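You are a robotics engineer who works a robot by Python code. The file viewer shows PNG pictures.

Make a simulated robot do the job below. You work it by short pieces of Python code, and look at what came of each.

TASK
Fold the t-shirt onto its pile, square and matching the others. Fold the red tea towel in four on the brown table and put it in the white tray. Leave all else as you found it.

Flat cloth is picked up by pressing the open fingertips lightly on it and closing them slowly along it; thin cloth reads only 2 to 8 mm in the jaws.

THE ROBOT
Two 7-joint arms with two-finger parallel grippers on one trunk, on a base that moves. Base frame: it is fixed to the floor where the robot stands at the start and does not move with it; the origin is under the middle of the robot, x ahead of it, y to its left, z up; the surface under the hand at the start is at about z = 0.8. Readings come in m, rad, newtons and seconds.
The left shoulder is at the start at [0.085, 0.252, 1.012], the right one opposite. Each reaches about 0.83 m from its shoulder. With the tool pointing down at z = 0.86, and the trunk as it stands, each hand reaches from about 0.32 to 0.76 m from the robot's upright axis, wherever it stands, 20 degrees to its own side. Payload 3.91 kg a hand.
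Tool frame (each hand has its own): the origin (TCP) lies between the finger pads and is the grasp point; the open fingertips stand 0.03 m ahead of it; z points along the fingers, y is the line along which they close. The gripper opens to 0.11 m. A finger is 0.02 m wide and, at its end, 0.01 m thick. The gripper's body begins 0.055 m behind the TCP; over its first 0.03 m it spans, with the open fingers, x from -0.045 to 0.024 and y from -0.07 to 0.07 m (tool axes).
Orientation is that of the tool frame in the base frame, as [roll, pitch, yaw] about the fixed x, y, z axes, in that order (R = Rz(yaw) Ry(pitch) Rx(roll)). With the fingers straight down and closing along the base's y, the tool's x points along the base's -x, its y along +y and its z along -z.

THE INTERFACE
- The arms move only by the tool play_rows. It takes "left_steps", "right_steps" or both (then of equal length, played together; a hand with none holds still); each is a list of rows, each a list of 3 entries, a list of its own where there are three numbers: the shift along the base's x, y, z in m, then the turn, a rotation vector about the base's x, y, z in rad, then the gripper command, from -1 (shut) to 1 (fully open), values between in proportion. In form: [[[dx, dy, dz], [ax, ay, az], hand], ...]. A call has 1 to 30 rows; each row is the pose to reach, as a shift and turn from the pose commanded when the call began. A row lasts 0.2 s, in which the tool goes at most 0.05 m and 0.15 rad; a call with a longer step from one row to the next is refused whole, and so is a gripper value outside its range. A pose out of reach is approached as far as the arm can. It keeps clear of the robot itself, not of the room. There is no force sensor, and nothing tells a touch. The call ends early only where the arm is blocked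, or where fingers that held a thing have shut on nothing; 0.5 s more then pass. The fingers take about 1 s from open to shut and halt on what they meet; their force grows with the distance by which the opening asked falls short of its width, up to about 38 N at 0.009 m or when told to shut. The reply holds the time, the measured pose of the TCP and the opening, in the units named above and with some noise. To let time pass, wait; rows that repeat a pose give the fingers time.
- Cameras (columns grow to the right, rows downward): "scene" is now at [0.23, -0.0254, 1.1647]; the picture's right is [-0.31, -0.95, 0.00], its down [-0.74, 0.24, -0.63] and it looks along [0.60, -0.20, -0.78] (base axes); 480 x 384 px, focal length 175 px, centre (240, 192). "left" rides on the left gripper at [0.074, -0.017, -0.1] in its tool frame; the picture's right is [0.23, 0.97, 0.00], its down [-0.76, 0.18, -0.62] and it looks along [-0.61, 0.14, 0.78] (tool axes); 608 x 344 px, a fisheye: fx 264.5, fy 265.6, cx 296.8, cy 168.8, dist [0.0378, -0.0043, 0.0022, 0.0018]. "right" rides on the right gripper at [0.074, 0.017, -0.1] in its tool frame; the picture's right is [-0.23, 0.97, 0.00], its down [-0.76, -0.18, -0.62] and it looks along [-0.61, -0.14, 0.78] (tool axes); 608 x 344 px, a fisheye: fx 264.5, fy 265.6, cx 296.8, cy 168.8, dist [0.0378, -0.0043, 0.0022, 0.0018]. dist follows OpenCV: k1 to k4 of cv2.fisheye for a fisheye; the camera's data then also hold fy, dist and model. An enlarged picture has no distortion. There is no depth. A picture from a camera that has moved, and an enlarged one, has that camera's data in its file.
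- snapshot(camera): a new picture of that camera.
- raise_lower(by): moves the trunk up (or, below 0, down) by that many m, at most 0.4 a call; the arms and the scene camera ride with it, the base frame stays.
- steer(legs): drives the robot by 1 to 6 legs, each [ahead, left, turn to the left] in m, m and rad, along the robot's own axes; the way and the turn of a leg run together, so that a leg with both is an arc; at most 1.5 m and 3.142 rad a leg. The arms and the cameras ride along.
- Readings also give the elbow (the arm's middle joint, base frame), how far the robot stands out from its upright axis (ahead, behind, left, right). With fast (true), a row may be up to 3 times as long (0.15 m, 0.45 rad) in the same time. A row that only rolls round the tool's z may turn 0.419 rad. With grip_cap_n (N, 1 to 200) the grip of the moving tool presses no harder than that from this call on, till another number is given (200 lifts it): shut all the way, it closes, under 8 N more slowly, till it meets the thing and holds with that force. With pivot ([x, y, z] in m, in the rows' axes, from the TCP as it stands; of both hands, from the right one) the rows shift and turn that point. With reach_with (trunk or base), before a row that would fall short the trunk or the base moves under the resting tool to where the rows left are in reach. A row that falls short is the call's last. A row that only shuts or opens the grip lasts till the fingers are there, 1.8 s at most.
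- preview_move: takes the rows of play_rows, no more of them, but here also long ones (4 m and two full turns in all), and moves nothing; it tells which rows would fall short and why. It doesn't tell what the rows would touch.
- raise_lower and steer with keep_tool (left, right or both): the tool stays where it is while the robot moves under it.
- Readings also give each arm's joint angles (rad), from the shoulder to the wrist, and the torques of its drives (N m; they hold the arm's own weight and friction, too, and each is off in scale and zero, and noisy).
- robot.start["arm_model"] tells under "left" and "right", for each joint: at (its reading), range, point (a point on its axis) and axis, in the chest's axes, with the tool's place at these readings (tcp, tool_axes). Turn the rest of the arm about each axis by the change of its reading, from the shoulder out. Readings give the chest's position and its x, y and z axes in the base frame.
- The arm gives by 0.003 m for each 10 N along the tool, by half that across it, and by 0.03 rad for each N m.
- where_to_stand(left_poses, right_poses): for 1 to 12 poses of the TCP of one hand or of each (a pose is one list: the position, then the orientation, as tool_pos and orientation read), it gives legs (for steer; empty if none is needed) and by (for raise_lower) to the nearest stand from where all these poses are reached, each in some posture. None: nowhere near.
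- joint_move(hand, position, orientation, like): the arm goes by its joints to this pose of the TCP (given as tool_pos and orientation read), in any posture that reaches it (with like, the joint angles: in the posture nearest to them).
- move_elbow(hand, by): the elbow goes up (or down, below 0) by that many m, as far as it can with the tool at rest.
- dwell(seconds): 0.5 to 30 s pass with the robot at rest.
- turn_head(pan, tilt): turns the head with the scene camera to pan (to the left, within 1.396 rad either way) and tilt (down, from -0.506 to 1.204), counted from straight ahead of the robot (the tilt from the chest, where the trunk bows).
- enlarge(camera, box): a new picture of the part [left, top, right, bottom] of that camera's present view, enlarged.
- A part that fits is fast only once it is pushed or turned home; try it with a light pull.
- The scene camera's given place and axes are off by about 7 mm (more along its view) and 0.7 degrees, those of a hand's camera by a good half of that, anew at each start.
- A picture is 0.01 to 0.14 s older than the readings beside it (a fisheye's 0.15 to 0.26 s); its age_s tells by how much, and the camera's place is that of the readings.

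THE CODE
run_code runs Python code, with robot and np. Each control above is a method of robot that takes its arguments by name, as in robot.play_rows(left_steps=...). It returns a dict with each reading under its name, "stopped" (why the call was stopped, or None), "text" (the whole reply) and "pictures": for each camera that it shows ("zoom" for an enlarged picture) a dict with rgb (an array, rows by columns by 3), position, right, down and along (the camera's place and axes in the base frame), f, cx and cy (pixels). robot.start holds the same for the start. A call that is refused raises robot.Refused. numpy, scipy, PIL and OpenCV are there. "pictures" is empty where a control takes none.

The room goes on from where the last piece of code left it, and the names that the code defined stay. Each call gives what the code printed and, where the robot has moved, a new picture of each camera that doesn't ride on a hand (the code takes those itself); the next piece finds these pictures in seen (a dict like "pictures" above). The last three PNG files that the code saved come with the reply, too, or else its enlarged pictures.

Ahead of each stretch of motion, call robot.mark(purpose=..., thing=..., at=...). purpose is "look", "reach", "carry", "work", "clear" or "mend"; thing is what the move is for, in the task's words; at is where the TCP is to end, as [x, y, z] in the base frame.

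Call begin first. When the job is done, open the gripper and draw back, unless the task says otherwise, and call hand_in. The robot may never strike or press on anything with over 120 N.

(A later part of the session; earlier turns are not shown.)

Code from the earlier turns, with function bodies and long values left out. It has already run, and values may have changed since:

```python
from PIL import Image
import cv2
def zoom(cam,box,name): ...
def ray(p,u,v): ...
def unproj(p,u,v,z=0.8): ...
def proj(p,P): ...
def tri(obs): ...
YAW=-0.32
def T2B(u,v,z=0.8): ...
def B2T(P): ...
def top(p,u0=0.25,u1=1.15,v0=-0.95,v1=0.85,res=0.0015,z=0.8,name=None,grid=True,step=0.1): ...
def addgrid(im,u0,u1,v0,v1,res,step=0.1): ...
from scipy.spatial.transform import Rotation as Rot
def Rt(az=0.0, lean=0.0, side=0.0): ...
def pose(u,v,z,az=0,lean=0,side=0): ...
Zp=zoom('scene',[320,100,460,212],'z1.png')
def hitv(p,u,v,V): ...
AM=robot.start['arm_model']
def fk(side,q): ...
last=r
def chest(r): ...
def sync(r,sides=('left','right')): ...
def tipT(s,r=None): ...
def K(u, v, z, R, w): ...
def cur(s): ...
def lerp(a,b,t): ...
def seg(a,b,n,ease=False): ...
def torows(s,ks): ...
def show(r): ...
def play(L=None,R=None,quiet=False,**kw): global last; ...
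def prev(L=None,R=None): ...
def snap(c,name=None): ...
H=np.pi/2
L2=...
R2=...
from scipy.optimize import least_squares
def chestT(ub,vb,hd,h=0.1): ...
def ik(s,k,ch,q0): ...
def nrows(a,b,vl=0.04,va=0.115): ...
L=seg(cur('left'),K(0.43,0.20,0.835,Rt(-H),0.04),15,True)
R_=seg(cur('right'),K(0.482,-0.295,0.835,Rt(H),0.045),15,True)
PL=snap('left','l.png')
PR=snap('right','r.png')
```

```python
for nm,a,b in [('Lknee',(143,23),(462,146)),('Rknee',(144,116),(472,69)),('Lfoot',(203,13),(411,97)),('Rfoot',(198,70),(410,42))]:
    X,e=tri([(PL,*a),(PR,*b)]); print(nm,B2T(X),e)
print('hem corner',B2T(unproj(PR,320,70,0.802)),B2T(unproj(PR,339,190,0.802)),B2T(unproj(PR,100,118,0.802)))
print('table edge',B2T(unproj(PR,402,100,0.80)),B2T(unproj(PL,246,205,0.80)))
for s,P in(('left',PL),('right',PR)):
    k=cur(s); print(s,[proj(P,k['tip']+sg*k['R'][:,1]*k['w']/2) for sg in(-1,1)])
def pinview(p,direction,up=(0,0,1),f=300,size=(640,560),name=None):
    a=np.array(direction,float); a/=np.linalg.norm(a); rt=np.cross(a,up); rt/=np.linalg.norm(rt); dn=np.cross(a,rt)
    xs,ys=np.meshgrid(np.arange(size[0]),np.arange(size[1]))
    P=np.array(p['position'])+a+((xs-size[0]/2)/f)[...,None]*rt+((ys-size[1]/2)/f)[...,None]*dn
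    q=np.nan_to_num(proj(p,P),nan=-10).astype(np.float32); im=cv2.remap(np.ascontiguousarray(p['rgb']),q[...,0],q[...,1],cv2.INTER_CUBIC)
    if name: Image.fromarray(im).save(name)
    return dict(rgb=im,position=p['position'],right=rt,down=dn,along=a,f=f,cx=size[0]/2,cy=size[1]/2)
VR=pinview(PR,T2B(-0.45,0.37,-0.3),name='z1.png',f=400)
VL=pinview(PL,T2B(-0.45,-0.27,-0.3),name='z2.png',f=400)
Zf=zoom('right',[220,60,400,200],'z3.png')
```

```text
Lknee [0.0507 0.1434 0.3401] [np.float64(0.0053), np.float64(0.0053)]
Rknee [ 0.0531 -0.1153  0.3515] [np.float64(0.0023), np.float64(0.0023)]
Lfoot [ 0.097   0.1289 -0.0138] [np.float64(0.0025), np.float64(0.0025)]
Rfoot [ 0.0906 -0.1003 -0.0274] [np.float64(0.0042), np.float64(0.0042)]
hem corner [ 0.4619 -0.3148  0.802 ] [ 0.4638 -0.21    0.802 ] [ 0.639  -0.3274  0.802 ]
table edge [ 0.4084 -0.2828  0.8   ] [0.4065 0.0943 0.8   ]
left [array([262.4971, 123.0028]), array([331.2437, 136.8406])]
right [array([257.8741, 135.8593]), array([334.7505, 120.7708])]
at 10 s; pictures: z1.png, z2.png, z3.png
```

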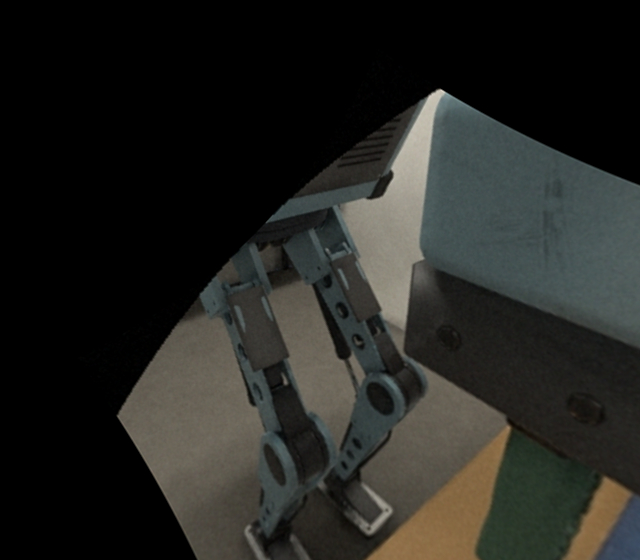

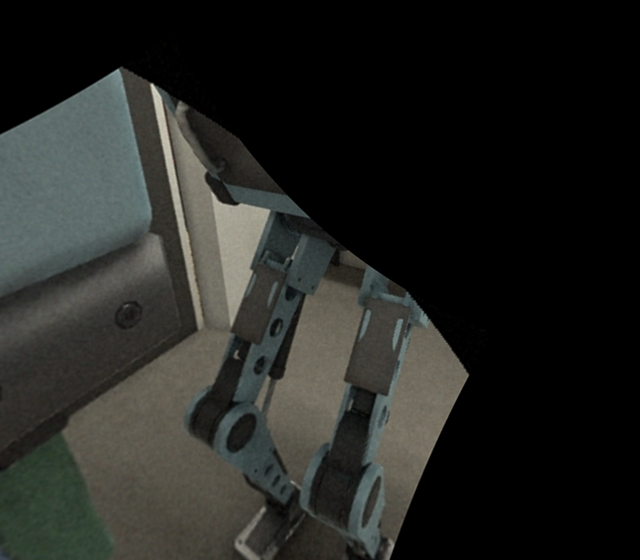

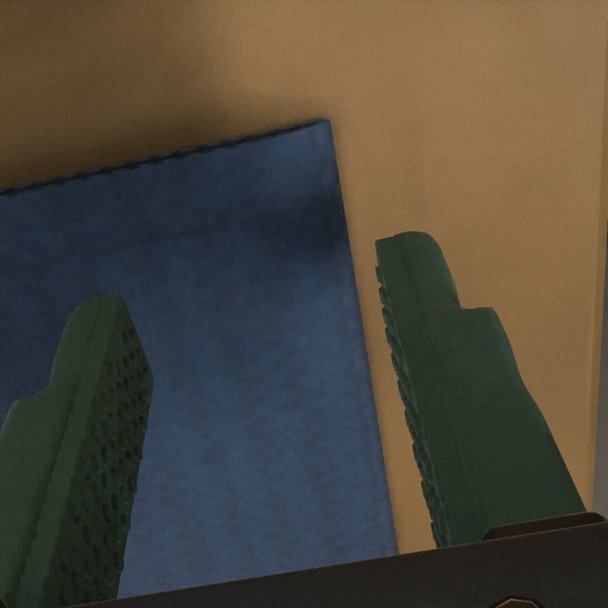

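```python
def mirror(p):
    q=dict(p)
    for k in('position','right','down','along'):
        t=B2T(np.array(p[k])); q[k]=T2B(t[0],-t[1],t[2])
    return q
for a,b in [((391,176),(208,176)),((418,106),(182,103))]:
    X,e=tri([(VR,*a),(mirror(VL),*b)]); print('torso',B2T(X),e)
def jac(s,r):
    cp,cR=chest(r); q=np.array(r[s+'_joint angles']); J=np.zeros((3,7)); p0=fk(s,q)[0]
    for i in range(7):
        d=q.copy(); d[i]+=1e-4; J[:,i]=cR@(fk(s,d)[0]-p0)/1e-4
    return J
def avg(n=4):
    rs=[robot.snapshot(camera='scene') for _ in range(n)]
    o=dict(rs[-1])
    for k in o:
        if k.startswith(('left_','right_')) and 'orient' not in k: o[k]=np.mean([x[k] for x in rs],0)
    return o
def fz(s,r,r0):
    J=jac(s,r); dt=np.array(r[s+'_joint torques'])-np.array(r0[s+'_joint torques'])
    return -(J[2]@dt)/(J[2]@J[2])
print([k for k in robot.snapshot(camera='scene')])
L=seg(cur('left'),K(0.435,0.20,0.809,Rt(-H),0.04),4,True); R_=seg(cur('right'),K(0.486,-0.297,0.809,Rt(H),0.04),4,True)
r0=play(L,R_)
def down(sides,dz,n=1):
    a={}
    for s in sides:
        k=cur(s); k2=dict(k); k2['tip']=k['tip']+np.array([0,0,-dz]); a['L' if s=='left' else 'R']=seg(k,k2,n)
    return play(quiet=True,**a)
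for i in range(3):
    r=down(('left','right'),0.003)
    print([(s,round(tipT(s)[2],4),round((tipT(s,r)-tipT(s))[2]*1000,1),round(fz(s,r,r0),1)) for s in('left','right')])
```

```text
torso [0.0623 0.0997 0.8299] [np.float64(0.0013), np.float64(0.0013)]
torso [ 0.2376 -0.0756  0.9403] [np.float64(0.0018), np.float64(0.0018)]
['stopped', 'text', 'taken', 'pictures']
t 11.3 stopped None base [0.0003 0.0006] -0.004 out [0.54, 0.3, 0.55, 0.58] chestz 1.1158
  left tip [0.4352 0.1999 0.8086] err [ 0.2141 -0.0551 -0.3997] w 0.0399 elb [0.3003 0.4767 1.0111] 
     q [1.656, 0.833, -1.311, 2.082, 1.295, -1.656, -0.363] tq [14.03, 2.39, 6.66, 2.29, -0.03, 0.02, 0.06]
  right tip [ 0.4859 -0.2969  0.8082] err [-0.1113  0.065  -0.8   ] w 0.0388 elb [ 0.2699 -0.5155  1.061 ] 
     q [1.857, 0.986, -1.517, 1.876, 1.412, -1.48, -0.688] tq [16.4, 2.41, 8.58, -0.47, 0.19, -0.1, 0.55]
[('left', np.float64(0.806), np.float64(0.0), np.float64(0.7)), ('right', np.float64(0.806), np.float64(0.0), np.float64(2.7))]
[('left', np.float64(0.803), np.float64(1.3), np.float64(4.1)), ('right', np.float64(0.803), np.float64(2.2), np.float64(5.9))]
[('left', np.float64(0.8), np.float64(3.9), np.float64(8.9)), ('right', np.float64(0.8), np.float64(4.8), np.float64(10.8))]
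at 14 s; pictures: scene
```

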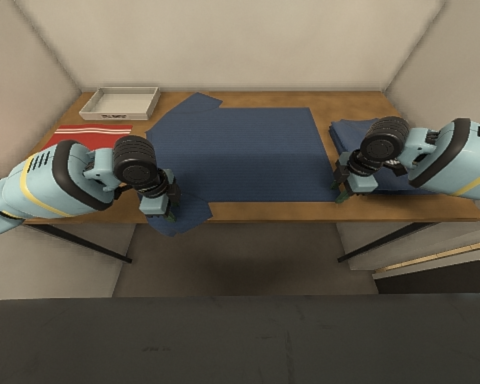

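```python
def pinch_rows(s,shift,dz=0.0,step=0.005,wend=0.014):
    # shift: table-frame unit direction in which the hand centre moves by half of the closing
    k=cur(s); w0=k['w']; d=T2B(shift[0],shift[1],shift[2] if len(shift)>2 else 0); out=[]
    n=int(round((w0-wend)/step))
    for i,w in enumerate(np.linspace(w0,wend,n+1)[1:]):
        out.append(dict(tip=k['tip']+d*(w0-w)/2+np.array([0,0,dz]),R=k['R'],w=w))
    for i in range(3): out.append(dict(tip=k['tip']+d*(w0-0.006)/2+np.array([0,0,dz]),R=k['R'],w=0.0))
    return out
robot.mark(purpose='work',thing='t-shirt',at=list(T2B(0.503,-0.297,0.83)))
r=play(pinch_rows('left',(1,0),0.0015),pinch_rows('right',(1,0),0.0025))
PL=snap('left','l.png'); Zf=zoom('right',[220,60,400,200],'z3.png'); Zf=zoom('left',[200,60,380,200],'z2.png')
```

```text
t 15.3 stopped None base [0.0003 0.0006] -0.004 out [0.56, 0.3, 0.54, 0.57] chestz 1.116
  left tip [0.4507 0.1998 0.8041] err [-1.3    -0.2372  2.6005] w 0.0032 elb [0.3046 0.4708 1.009 ] 
     q [1.655, 0.81, -1.311, 2.023, 1.281, -1.644, -0.403] tq [12.41, 3.12, 5.39, 0.93, -0.44, 0.09, -0.02]
  right tip [ 0.5019 -0.2969  0.8052] err [-1.0845  0.0653  2.7001] w 0.0053 elb [ 0.2788 -0.5071  1.0581] 
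     q [1.852, 0.949, -1.51, 1.805, 1.412, -1.478, -0.724] tq [14.34, 2.26, 7.04, -0.63, -0.16, 0.2, 0.62]
at 15 s; pictures: scene, l.png, z3.png, z2.png
```

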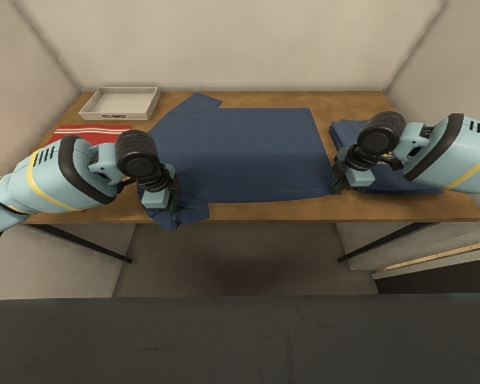

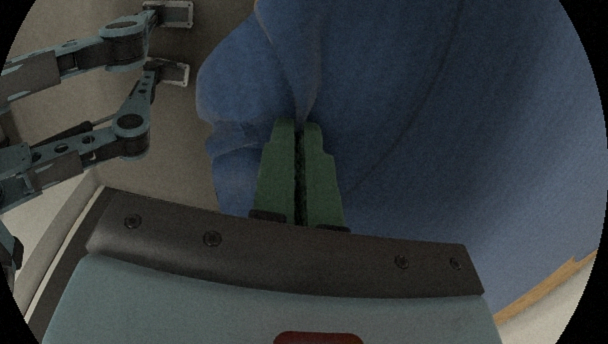

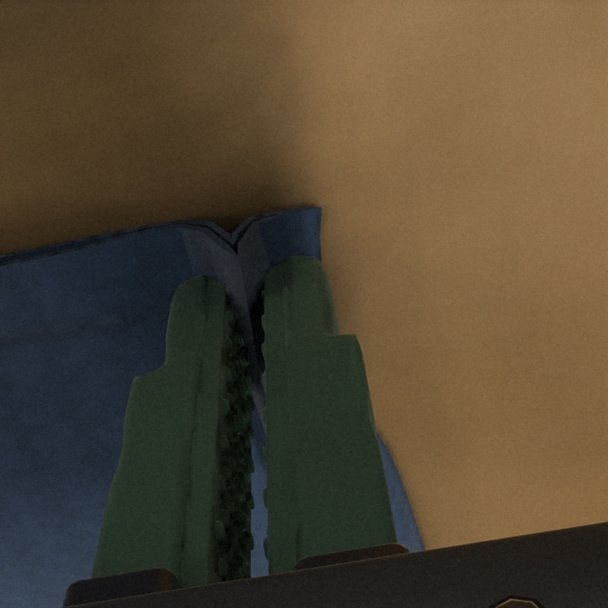

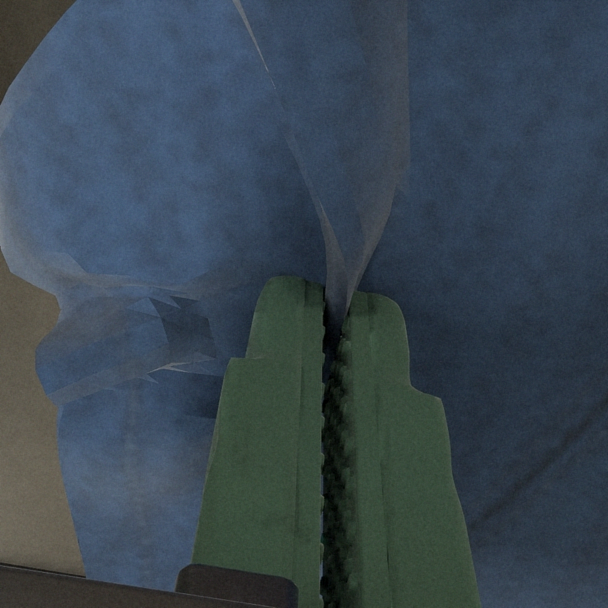

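```python
def arc(s,end,h,n,R1=None,ease=True,skew=0.0):
    k=cur(s); a=k['tip']; b=T2B(*end); out=[]
    for t in np.arange(1,n+1)/n:
        if ease: t=0.5*t+0.5*(3*t*t-2*t**3)
        f=(1-np.cos(np.pi*t))/2; f=0.75*f+0.25*t
        p=a+(b-a)*f+np.array([0,0,h*np.sin(np.pi*t)])
        R=k['R'] if R1 is None else lerp(k,dict(k,R=R1),t)['R']
        out.append(dict(tip=p,R=R,w=k['w']))
    return out
robot.mark(purpose='work',thing='t-shirt',at=list(T2B(0.635,-0.297,0.85)))
L=arc('left',(0.678,0.204,0.835),0.088,16); R_=arc('right',(0.630,-0.300,0.825),0.05,16)
r=play(L,R_)
S=snap('scene'); top(S,u0=0.35,u1=1.12,v0=-0.45,v1=0.5,res=0.001,name='t1.png',step=0.05)
PL=snap('left','l.png'); PR=snap('right','r.png')
```

```text
t 18.9 stopped None base [0.0004 0.0007] -0.004 out [0.73, 0.3, 0.4, 0.49] chestz 1.1161
  left tip [0.6775 0.2036 0.8346] err [-0.5479 -0.3998 -0.3999] w 0.0032 elb [0.3932 0.3232 1.0509] 
     q [1.883, 0.311, -1.276, 0.831, 1.272, -1.613, -1.08] tq [22.18, 0.94, 5.03, 2.28, -0.16, 0.07, 0.05]
  right tip [ 0.6296 -0.2998  0.8247] err [-0.3924  0.1616 -0.2998] w 0.0053 elb [ 0.3499 -0.4267  1.0631] 
     q [1.922, 0.632, -1.475, 1.168, 1.45, -1.524, -1.049] tq [21.41, 2.71, 7.62, 0.07, -0.01, -0.03, 0.67]
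at 19 s; pictures: scene, t1.png, l.png, r.png
```

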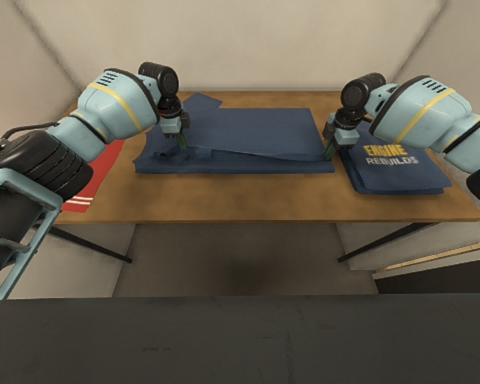

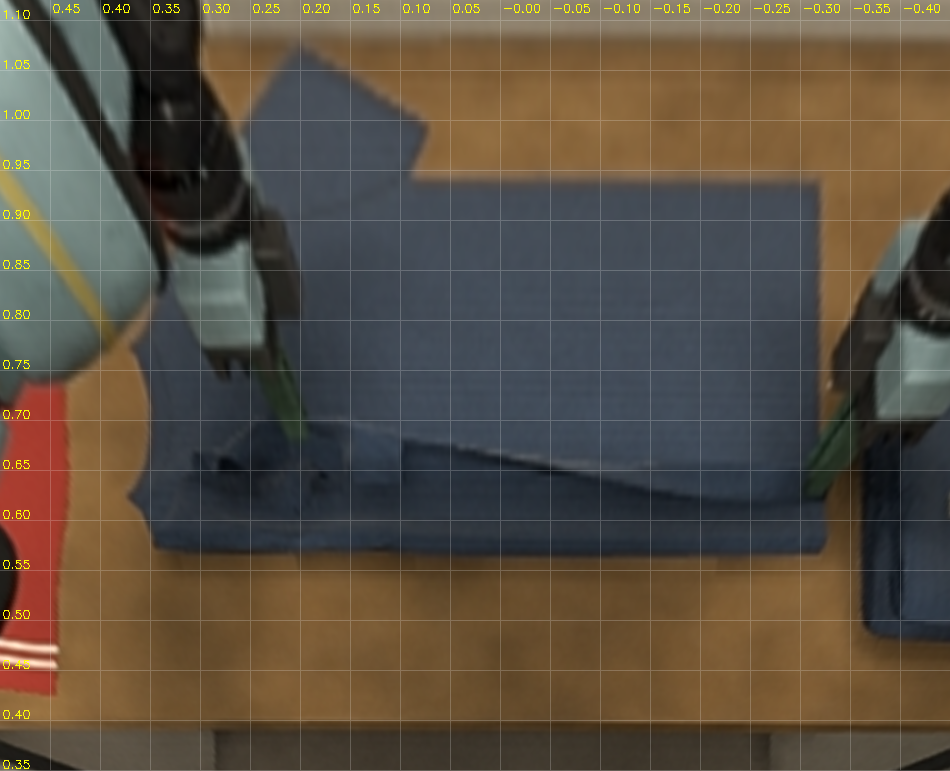

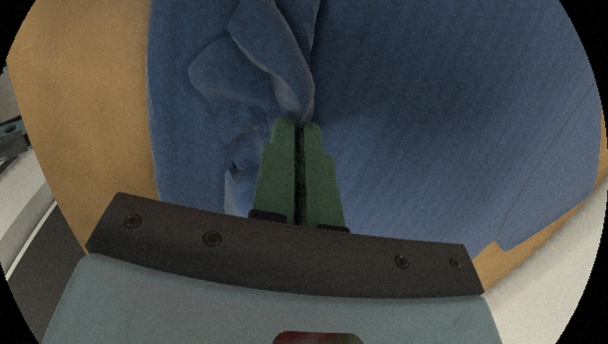

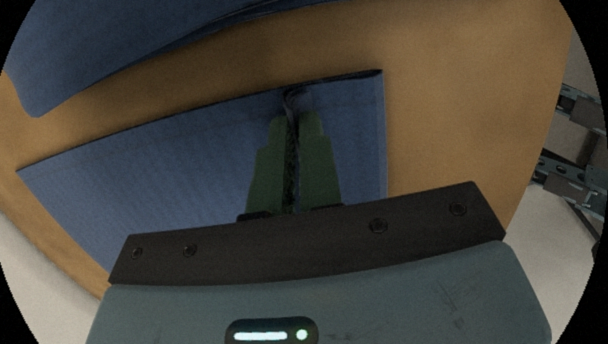

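```python
print('R cam fold',B2T(unproj(PR,383,70,0.808)),B2T(unproj(PR,386,190,0.808)),'far hem',B2T(unproj(PR,17,172,0.803)))
print('L cam fold',B2T(unproj(PL,150,30,0.808)),B2T(unproj(PL,157,190,0.808)))
z=zoom('scene',[125,125,245,185],'z1.png'); z=zoom('scene',[240,125,350,185],'z2.png'); z=zoom('left',[150,0,400,220],'z3.png')
```

```text
R cam fold [ 0.573 -0.318  0.808] [ 0.5745 -0.2213  0.808 ] far hem [ 0.9522 -0.3215  0.803 ]
L cam fold [0.5765 0.2409 0.808 ] [0.5725 0.1047 0.808 ]
at 19 s; pictures: z1.png, z2.png, z3.png
```

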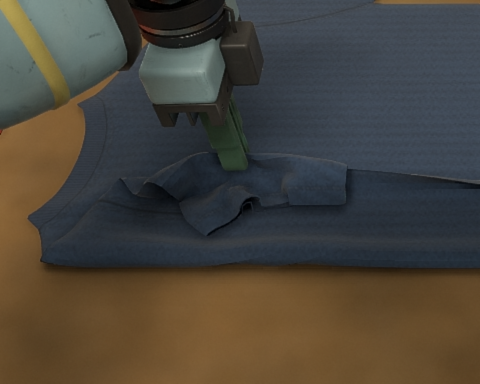

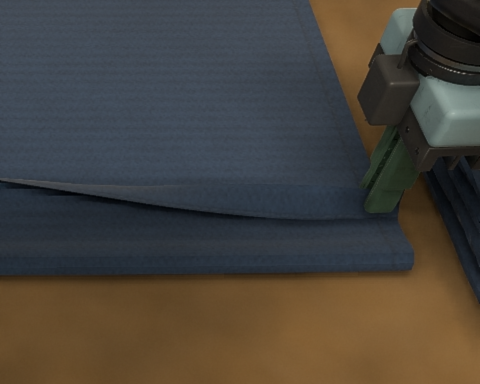

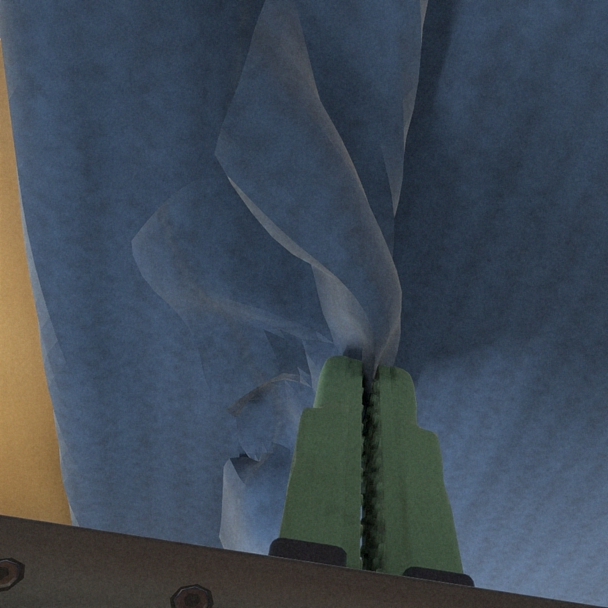

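```python
def wkeys(k,ws): return [dict(k,w=w) for w in ws]
kl=K(0.684,0.204,0.819,Rt(-H),0); kr=K(0.636,-0.300,0.815,Rt(H),0)
L=seg(cur('left'),kl,3)+wkeys(kl,[0.02,0.035,0.045]); R_=seg(cur('right'),kr,3)+wkeys(kr,[0.02,0.035,0.045])
r=play(L,R_)
z=zoom('scene',[125,125,245,185],'z1.png'); z=zoom('scene',[240,125,350,185],'z2.png'); z=zoom('right',[200,30,420,200],'z3.png')
```

```text
t 20.9 stopped None base [0.0003 0.0006] -0.004 out [0.74, 0.3, 0.39, 0.48] chestz 1.1146
  left tip [0.684  0.2041 0.8195] err [-0.001   0.1296  0.5   ] w 0.0451 elb [0.3955 0.3132 1.0499] 
     q [1.894, 0.279, -1.332, 0.749, 1.311, -1.562, -1.115] tq [22.11, 0.61, 4.86, 2.01, -0.02, 0.01, 0.05]
  right tip [ 0.6359 -0.3003  0.815 ] err [-0.0658 -0.3255  0.0003] w 0.0451 elb [ 0.3542 -0.4209  1.0631] 
     q [1.932, 0.609, -1.513, 1.117, 1.471, -1.494, -1.073] tq [21.77, 1.13, 7.75, -0.73, 0.18, -0.11, 0.59]
at 21 s; pictures: scene, z1.png, z2.png, z3.png
```

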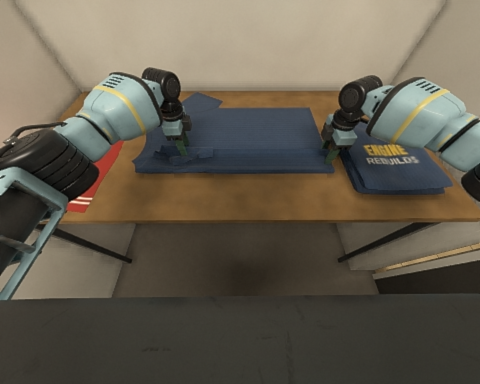

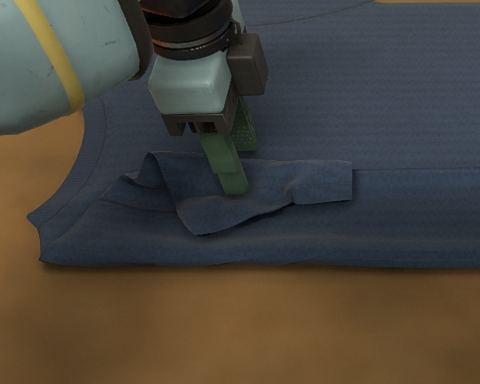

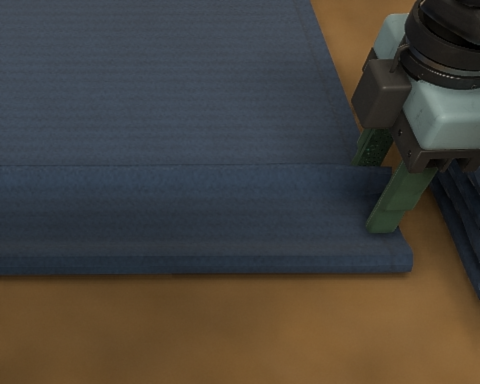

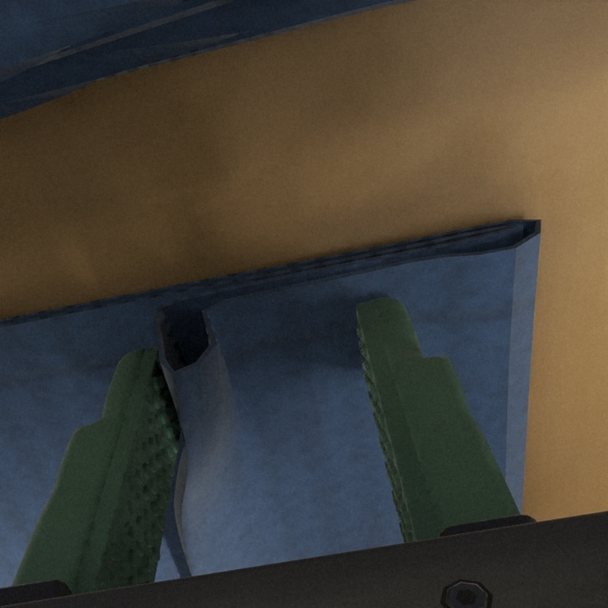

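```python
robot.mark(purpose='clear',thing='t-shirt',at=list(T2B(0.665,-0.30,0.91)))
def path(s,keys,ns):
    out=[]; a=cur(s)
    for k,n in zip(keys,ns): out+=seg(a,k,n); a=k
    return out
L=path('left',[K(0.684,0.204,0.84,Rt(-H),0.045),K(0.675,0.20,0.875,Rt(-H),0.04)],[3,2])
R_=path('right',[K(0.66,-0.30,0.838,Rt(H),0.045),K(0.64,-0.298,0.875,Rt(H),0.04)],[3,2])
r=play(L,R_,quiet=True)
robot.mark(purpose='reach',thing='t-shirt',at=list(T2B(0.925,-0.30,0.835)))
r=robot.steer(legs=[[0.29,0,0]]); last=r; sync(r); show(r)
S=snap('scene'); top(S,u0=0.35,u1=1.12,v0=-0.45,v1=0.5,res=0.001,name='t1.png',step=0.05)
PL=snap('left','l.png'); PR=snap('right','r.png')
```

```text
t 25.3 stopped None base [0.2864 0.0003] -0.008 out [0.73, 0.3, 0.4, 0.49] chestz 1.1145
  left tip [0.9639 0.1978 0.8742] err [0. 0. 0.] w 0.0399 elb [0.684  0.3268 1.071 ] 
     q [1.955, 0.326, -1.293, 0.874, 1.325, -1.67, -1.044] tq [22.13, 0.62, 5.36, 1.72, 0.0, 0.03, -0.04]
  right tip [ 0.9289 -0.3002  0.8744] err [0. 0. 0.] w 0.0403 elb [ 0.6457 -0.4222  1.0869] 
     q [2.012, 0.607, -1.466, 1.124, 1.489, -1.604, -1.068] tq [21.77, 1.53, 7.16, -0.81, 0.21, -0.02, 0.51]
at 25 s; pictures: scene, t1.png, l.png, r.png
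```

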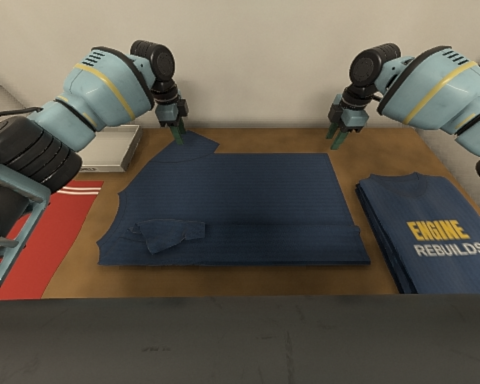

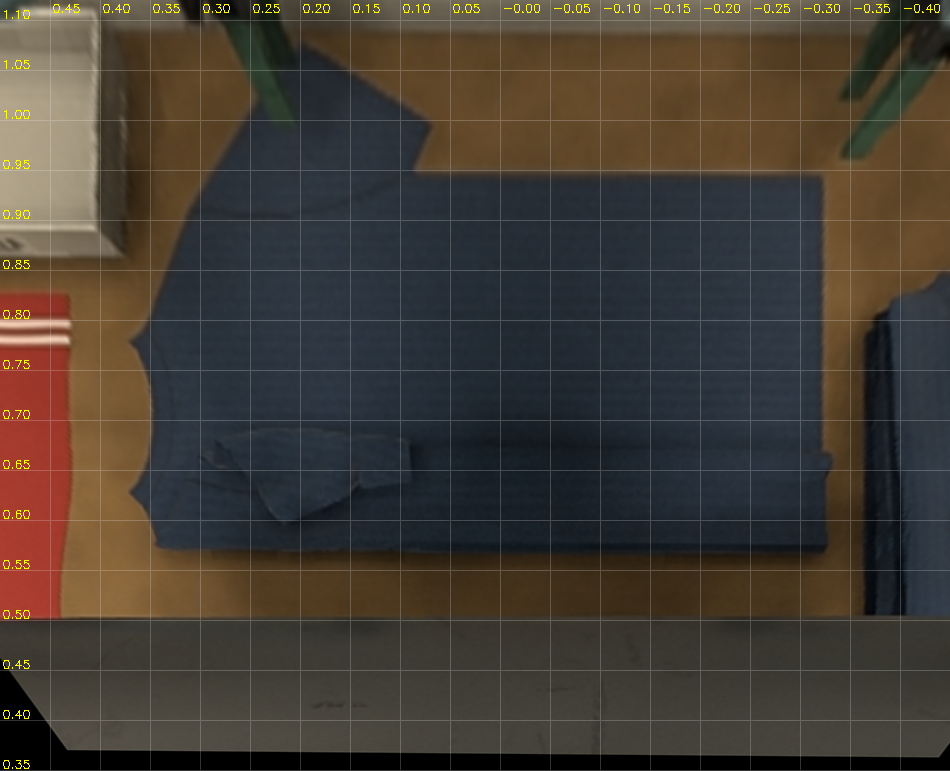

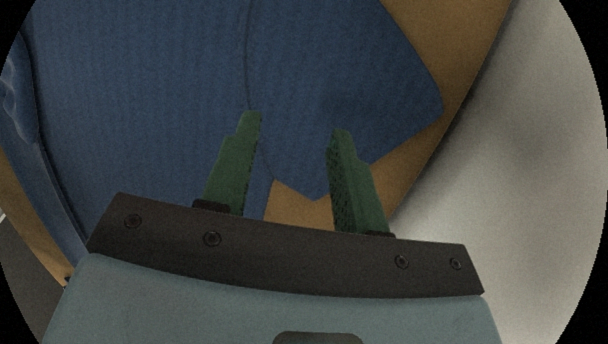

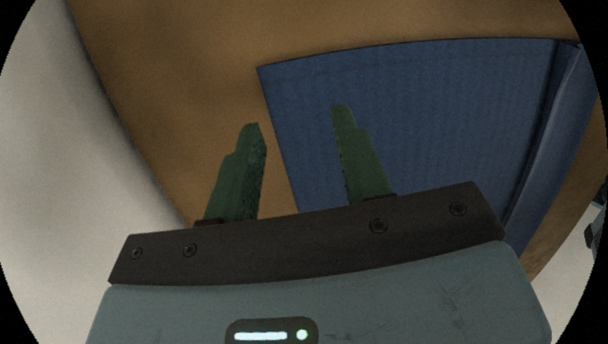

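```python
print('R: far hem',B2T(unproj(PR,257,68,0.803)),B2T(unproj(PR,298,210,0.803)))
print('L: tip',B2T(unproj(PL,443,108,0.803)),'low',B2T(unproj(PL,314,201,0.803)),'pit',B2T(unproj(PL,273,180,0.803)),'seam',B2T(unproj(PL,380,0,0.803)))
z=zoom('right',[480,10,608,140],'z1.png'); z=zoom('scene',[300,200,400,280],'z2.png');z=zoom('scene',[90,185,220,280],'z3.png')
print(B2T(unproj(S,[328,370,99,97,118],[153,263,265,242,193],0.804)))
```

```text
R: far hem [ 0.9556 -0.3204  0.803 ] [ 0.9597 -0.1581  0.803 ]
L: tip [1.096  0.2139 0.803 ] low [1.0113 0.0766 0.803 ] pit [0.9629 0.0961 0.803 ] seam [1.0062 0.2796 0.803 ]
[[ 0.9416 -0.3227  0.804 ]
 [ 0.5703 -0.3208  0.804 ]
 [ 0.5713  0.3371  0.804 ]
 [ 0.6274  0.3661  0.804 ]
 [ 0.7778  0.3671  0.804 ]]
at 25 s; pictures: z1.png, z2.png, z3.png
```

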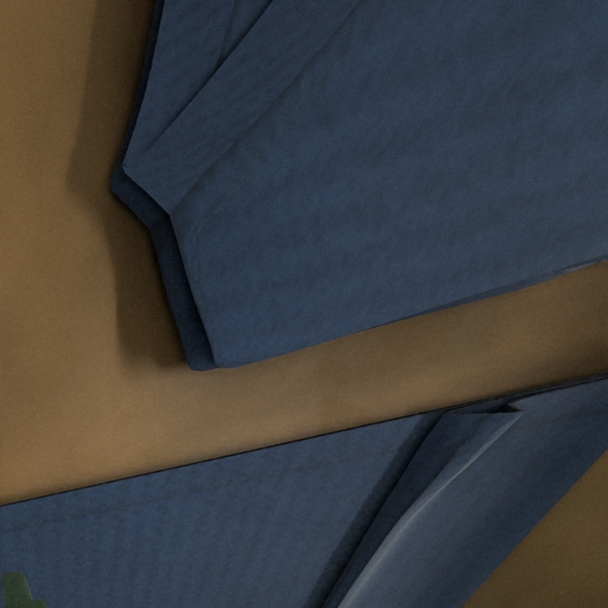

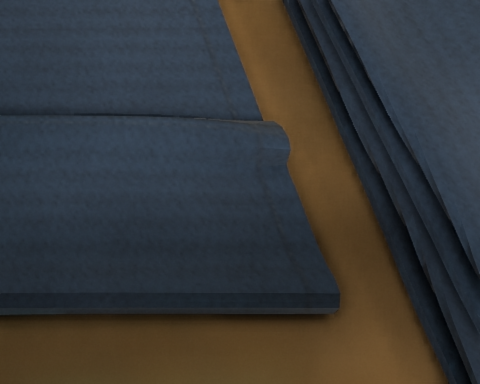

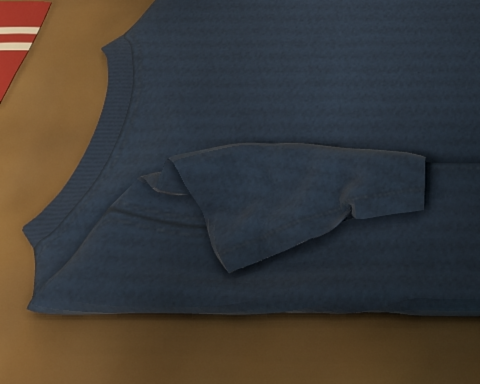

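```python
kl=K(0.985,0.21,0.803,Rt(-H),0.04); kr=K(0.932,-0.302,0.803,Rt(H),0.04)
def up(k,dz): return dict(k,tip=k['tip']+np.array([0,0,dz]))
L=path('left',[up(kl,0.012),kl],[4,3]); R_=path('right',[up(kr,0.012),kr],[4,3])
prev(L,R_)
r=play(L,R_)
z=zoom('right',[220,60,400,200],'z3.png'); z=zoom('left',[200,60,380,200],'z2.png')
```

```text
every row is in reach
t 26.9 stopped None base [0.2868 0.0003] -0.008 out [0.75, 0.3, 0.36, 0.48] chestz 1.115
  left tip [0.9854 0.2092 0.8081] err [ 0.3985 -0.7975  5.1003] w 0.0399 elb [0.6883 0.2881 1.0479] 
     q [1.887, 0.209, -1.297, 0.574, 1.274, -1.529, -1.222] tq [17.7, 0.3, 2.42, 0.49, -0.29, 0.1, 0.0]
  right tip [ 0.9315 -0.302   0.8061] err [-0.4926 -0.0408  3.1003] w 0.0403 elb [ 0.6459 -0.4137  1.0529] 
     q [1.897, 0.579, -1.471, 1.061, 1.435, -1.494, -1.101] tq [19.39, 1.74, 6.41, -0.45, 0.2, -0.05, 0.57]
at 27 s; pictures: scene, z3.png, z2.png
```

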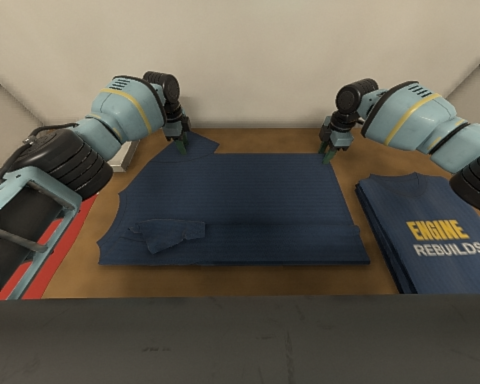

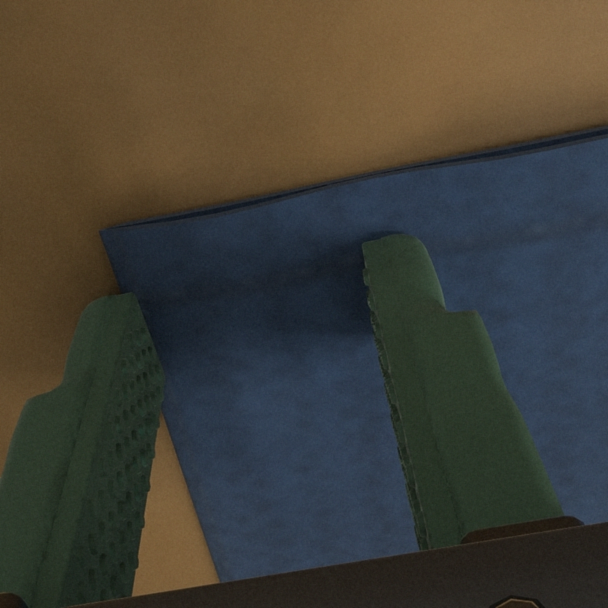

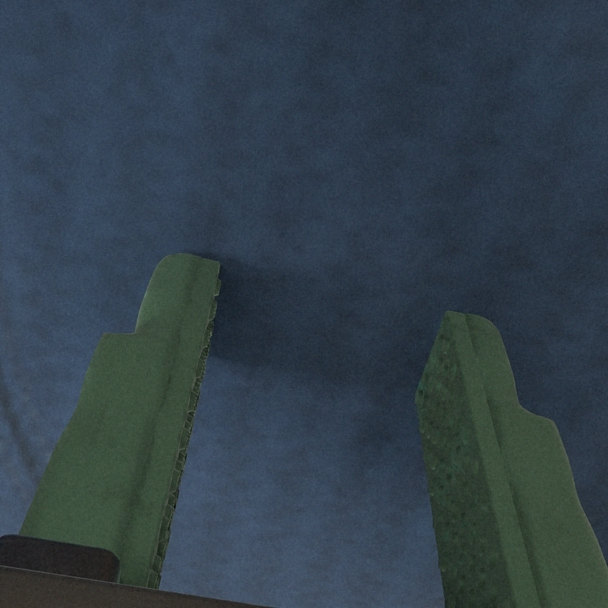

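```python
robot.mark(purpose='work',thing='t-shirt',at=list(T2B(0.785,-0.302,0.85)))
r=play(pinch_rows('left',(-1,0),0.002),pinch_rows('right',(-1,0),0.0))
z=zoom('right',[220,60,400,200],'z3.png'); z=zoom('left',[200,60,380,200],'z2.png')
```

```text
t 28.6 stopped None base [0.2869 0.0004] -0.008 out [0.73, 0.3, 0.4, 0.49] chestz 1.1148
  left tip [0.9685 0.2093 0.8077] err [ 0.4519 -0.7047  2.7001] w 0.0032 elb [0.6809 0.3203 1.0391] 
     q [1.855, 0.307, -1.29, 0.791, 1.271, -1.56, -1.115] tq [19.67, 0.6, 3.79, 1.11, 0.11, -0.24, -0.03]
  right tip [ 0.9164 -0.3017  0.806 ] err [1.4206 0.2676 3.0003] w 0.0056 elb [ 0.6366 -0.4297  1.0519] 
     q [1.887, 0.635, -1.466, 1.173, 1.428, -1.496, -1.047] tq [17.6, 2.49, 5.94, -0.21, 0.29, -0.34, 0.57]
at 29 s; pictures: scene, z3.png, z2.png
```

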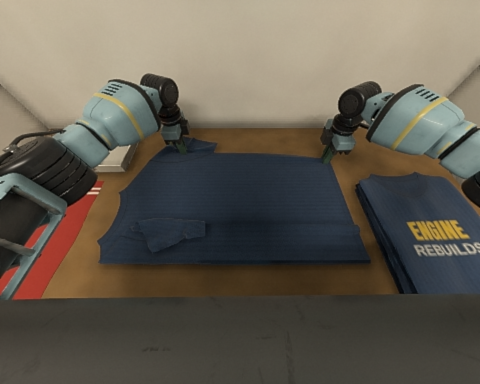

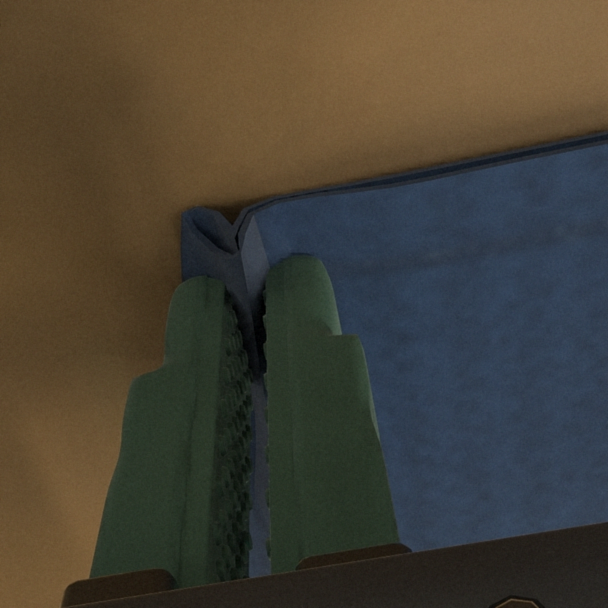

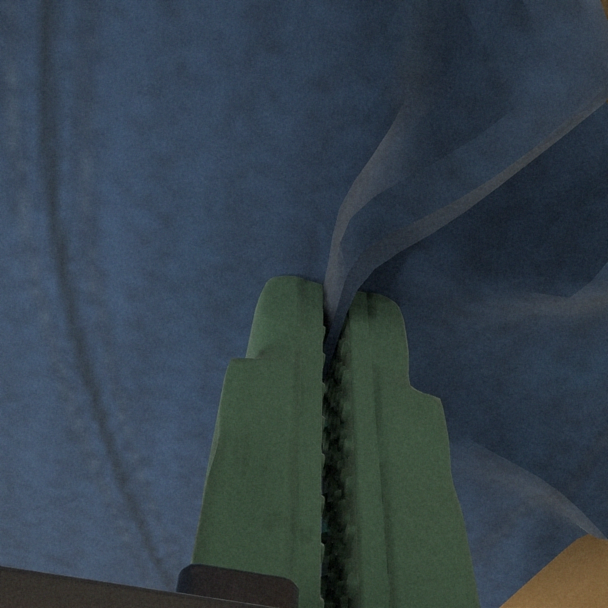

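```python
L=arc('left',(0.758,0.213,0.836),0.088,16); R_=arc('right',(0.792,-0.305,0.826),0.05,16)
r=play(L,R_)
S=snap('scene'); top(S,u0=0.5,u1=1.0,v0=-0.45,v1=0.5,res=0.001,name='t1.png',step=0.05,z=0.806)
PL=snap('left','l.png'); PR=snap('right','r.png')
```

```text
t 32.3 stopped None base [0.2868 0.0003] -0.008 out [0.56, 0.3, 0.55, 0.58] chestz 1.1153
  left tip [0.7578 0.2129 0.8366] err [-0.1813 -0.0788  0.6001] w 0.0032 elb [0.5953 0.4732 1.0241] 
     q [1.709, 0.827, -1.258, 1.983, 1.353, -1.695, -0.466] tq [15.03, 2.89, 6.99, 1.59, 0.06, -0.09, -0.03]
  right tip [ 0.7917 -0.3053  0.826 ] err [-0.3002 -0.3086  0.0003] w 0.0053 elb [ 0.5646 -0.5123  1.0641] 
     q [1.874, 0.965, -1.475, 1.813, 1.438, -1.529, -0.737] tq [16.53, 2.1, 8.67, -0.13, 0.16, -0.23, 0.61]
at 32 s; pictures: scene, t1.png, l.png, r.png
```

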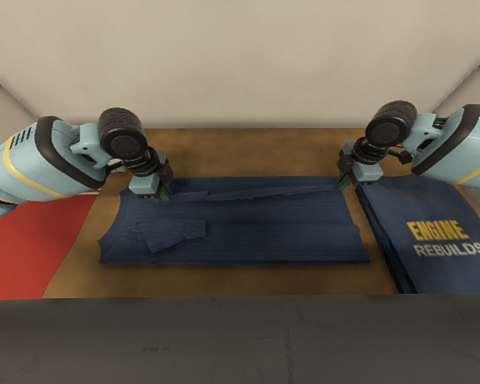

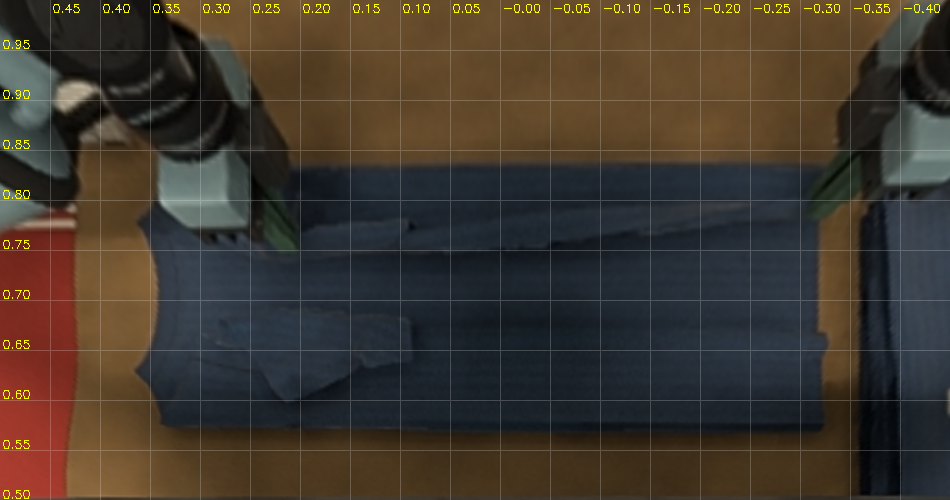

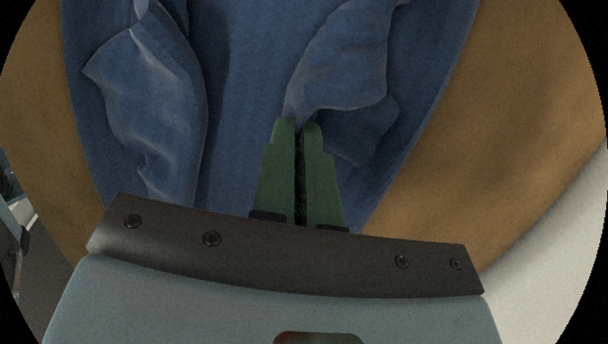

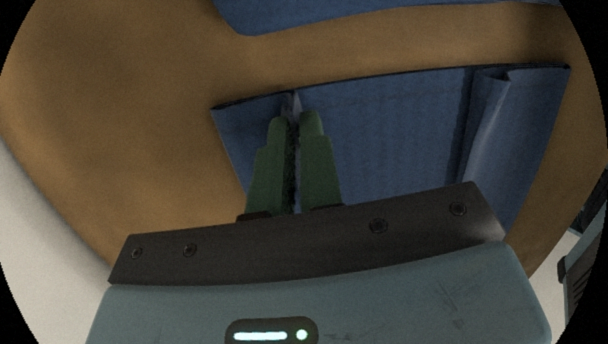

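```python
print('R',B2T(unproj(PR,[212,245,571,510],[109,185,68,235],0.81)))
print('L',B2T(unproj(PL,[479,360,61,108],[2,228,10,203],0.81)))
```

```text
R [[ 0.8421 -0.3217  0.81  ]
 [ 0.8425 -0.257   0.81  ]
 [ 0.5723 -0.3121  0.81  ]
 [ 0.5707 -0.1051  0.81  ]]
L [[0.8485 0.3172 0.81  ]
 [0.844  0.108  0.81  ]
 [0.5829 0.2627 0.81  ]
 [0.59   0.0781 0.81  ]]
at 32 s; pictures: none, as the robot has not moved
```

```python
kl=K(0.753,0.213,0.820,Rt(-H),0); kr=K(0.783,-0.305,0.816,Rt(H),0)
L=seg(cur('left'),kl,3); R_=seg(cur('right'),kr,3)
L+=[dict(kl,w=0.02),dict(kl,w=0.04),dict(kl,w=0.05),dict(kl,w=0.05)]
R_+=[K(0.778,-0.305,0.816,Rt(H),0.02),K(0.768,-0.305,0.817,Rt(H),0.045),K(0.757,-0.305,0.82,Rt(H),0.07),K(0.75,-0.305,0.826,Rt(H),0.08)]
r=play(L,R_,quiet=True)
robot.mark(purpose='clear',thing='t-shirt',at=list(T2B(0.74,-0.30,0.92)))
L=path('left',[K(0.753,0.213,0.89,Rt(-H),0.05)],[3]); R_=path('right',[K(0.735,-0.305,0.89,Rt(H),0.07)],[3])
r=play(L,R_)
S=snap('scene'); top(S,u0=0.5,u1=1.0,v0=-0.7,v1=0.45,res=0.001,name='t1.png',step=0.05,z=0.806)
PL=snap('left','l.png'); PR=snap('right','r.png')
```

```text
t 35.3 stopped None base [0.2868 0.0003] -0.008 out [0.52, 0.3, 0.55, 0.6] chestz 1.115
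  left tip [0.7526 0.2131 0.8904] err [-0.364   0.0601  0.4002] w 0.05 elb [0.6004 0.4739 1.0442] 
     q [1.789, 0.829, -1.19, 2.014, 1.457, -1.796, -0.433] tq [14.74, 1.2, 6.9, 0.48, -0.1, 0.03, 0.02]
  right tip [ 0.7351 -0.3051  0.8907] err [ 0.1202 -0.1216  0.7003] w 0.0696 elb [ 0.5335 -0.5385  1.0889] 
     q [1.967, 1.096, -1.414, 2.063, 1.548, -1.641, -0.62] tq [13.66, 1.55, 8.45, -0.98, 0.24, -0.03, 0.6]
at 35 s; pictures: scene, t1.png, l.png, r.png
```

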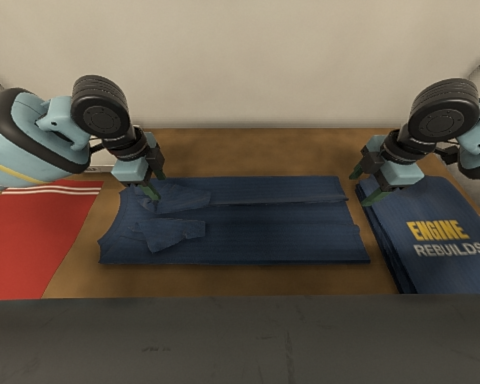

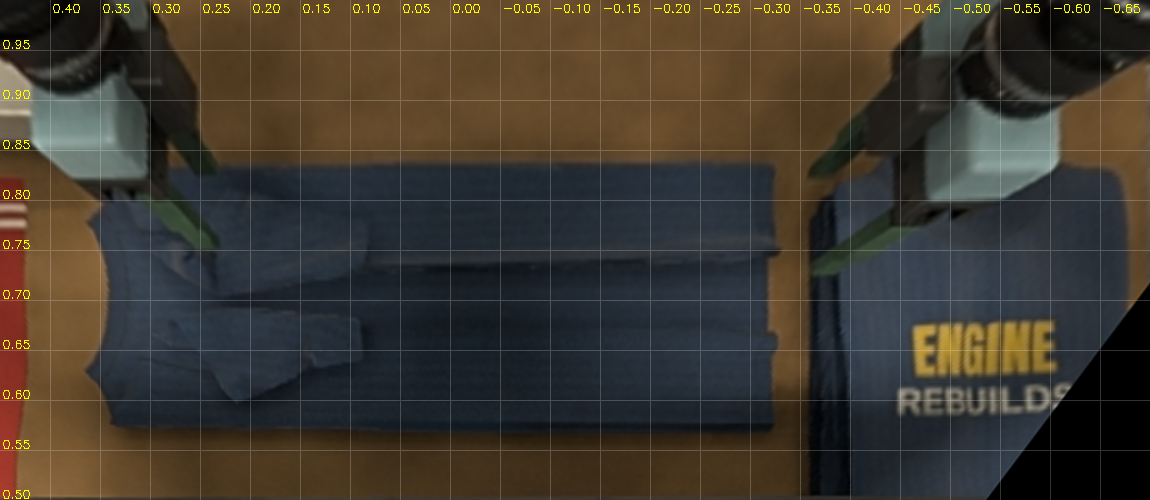

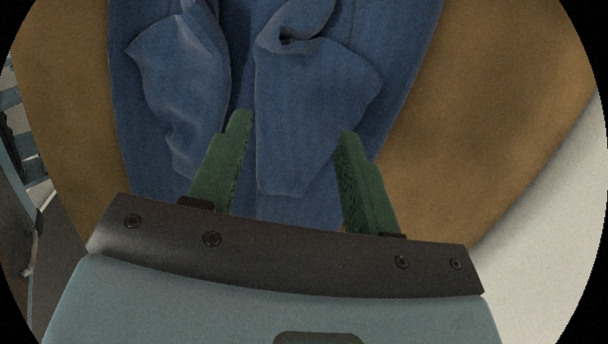

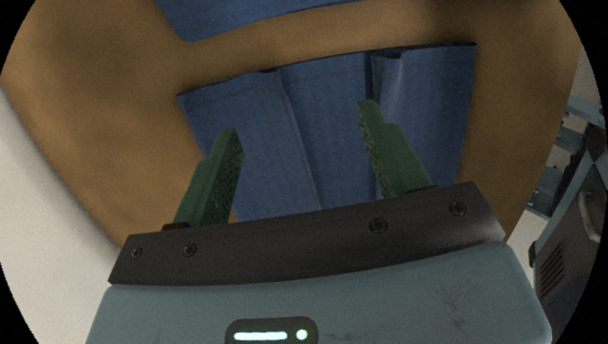

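```python
Zq=zoom('scene',[350,160,480,264],'z1.png')
z=zoom('right',[165,20,490,130],'z2.png')
for nm,a,b in [('E',(149,156),(212,230)),]: pass
Image.fromarray(cv2.resize(Zp['rgb'],None,fx=2,fy=2,interpolation=cv2.INTER_CUBIC)).save('z3.png')
```

```text
at 35 s; pictures: z1.png, z2.png, z3.png
```

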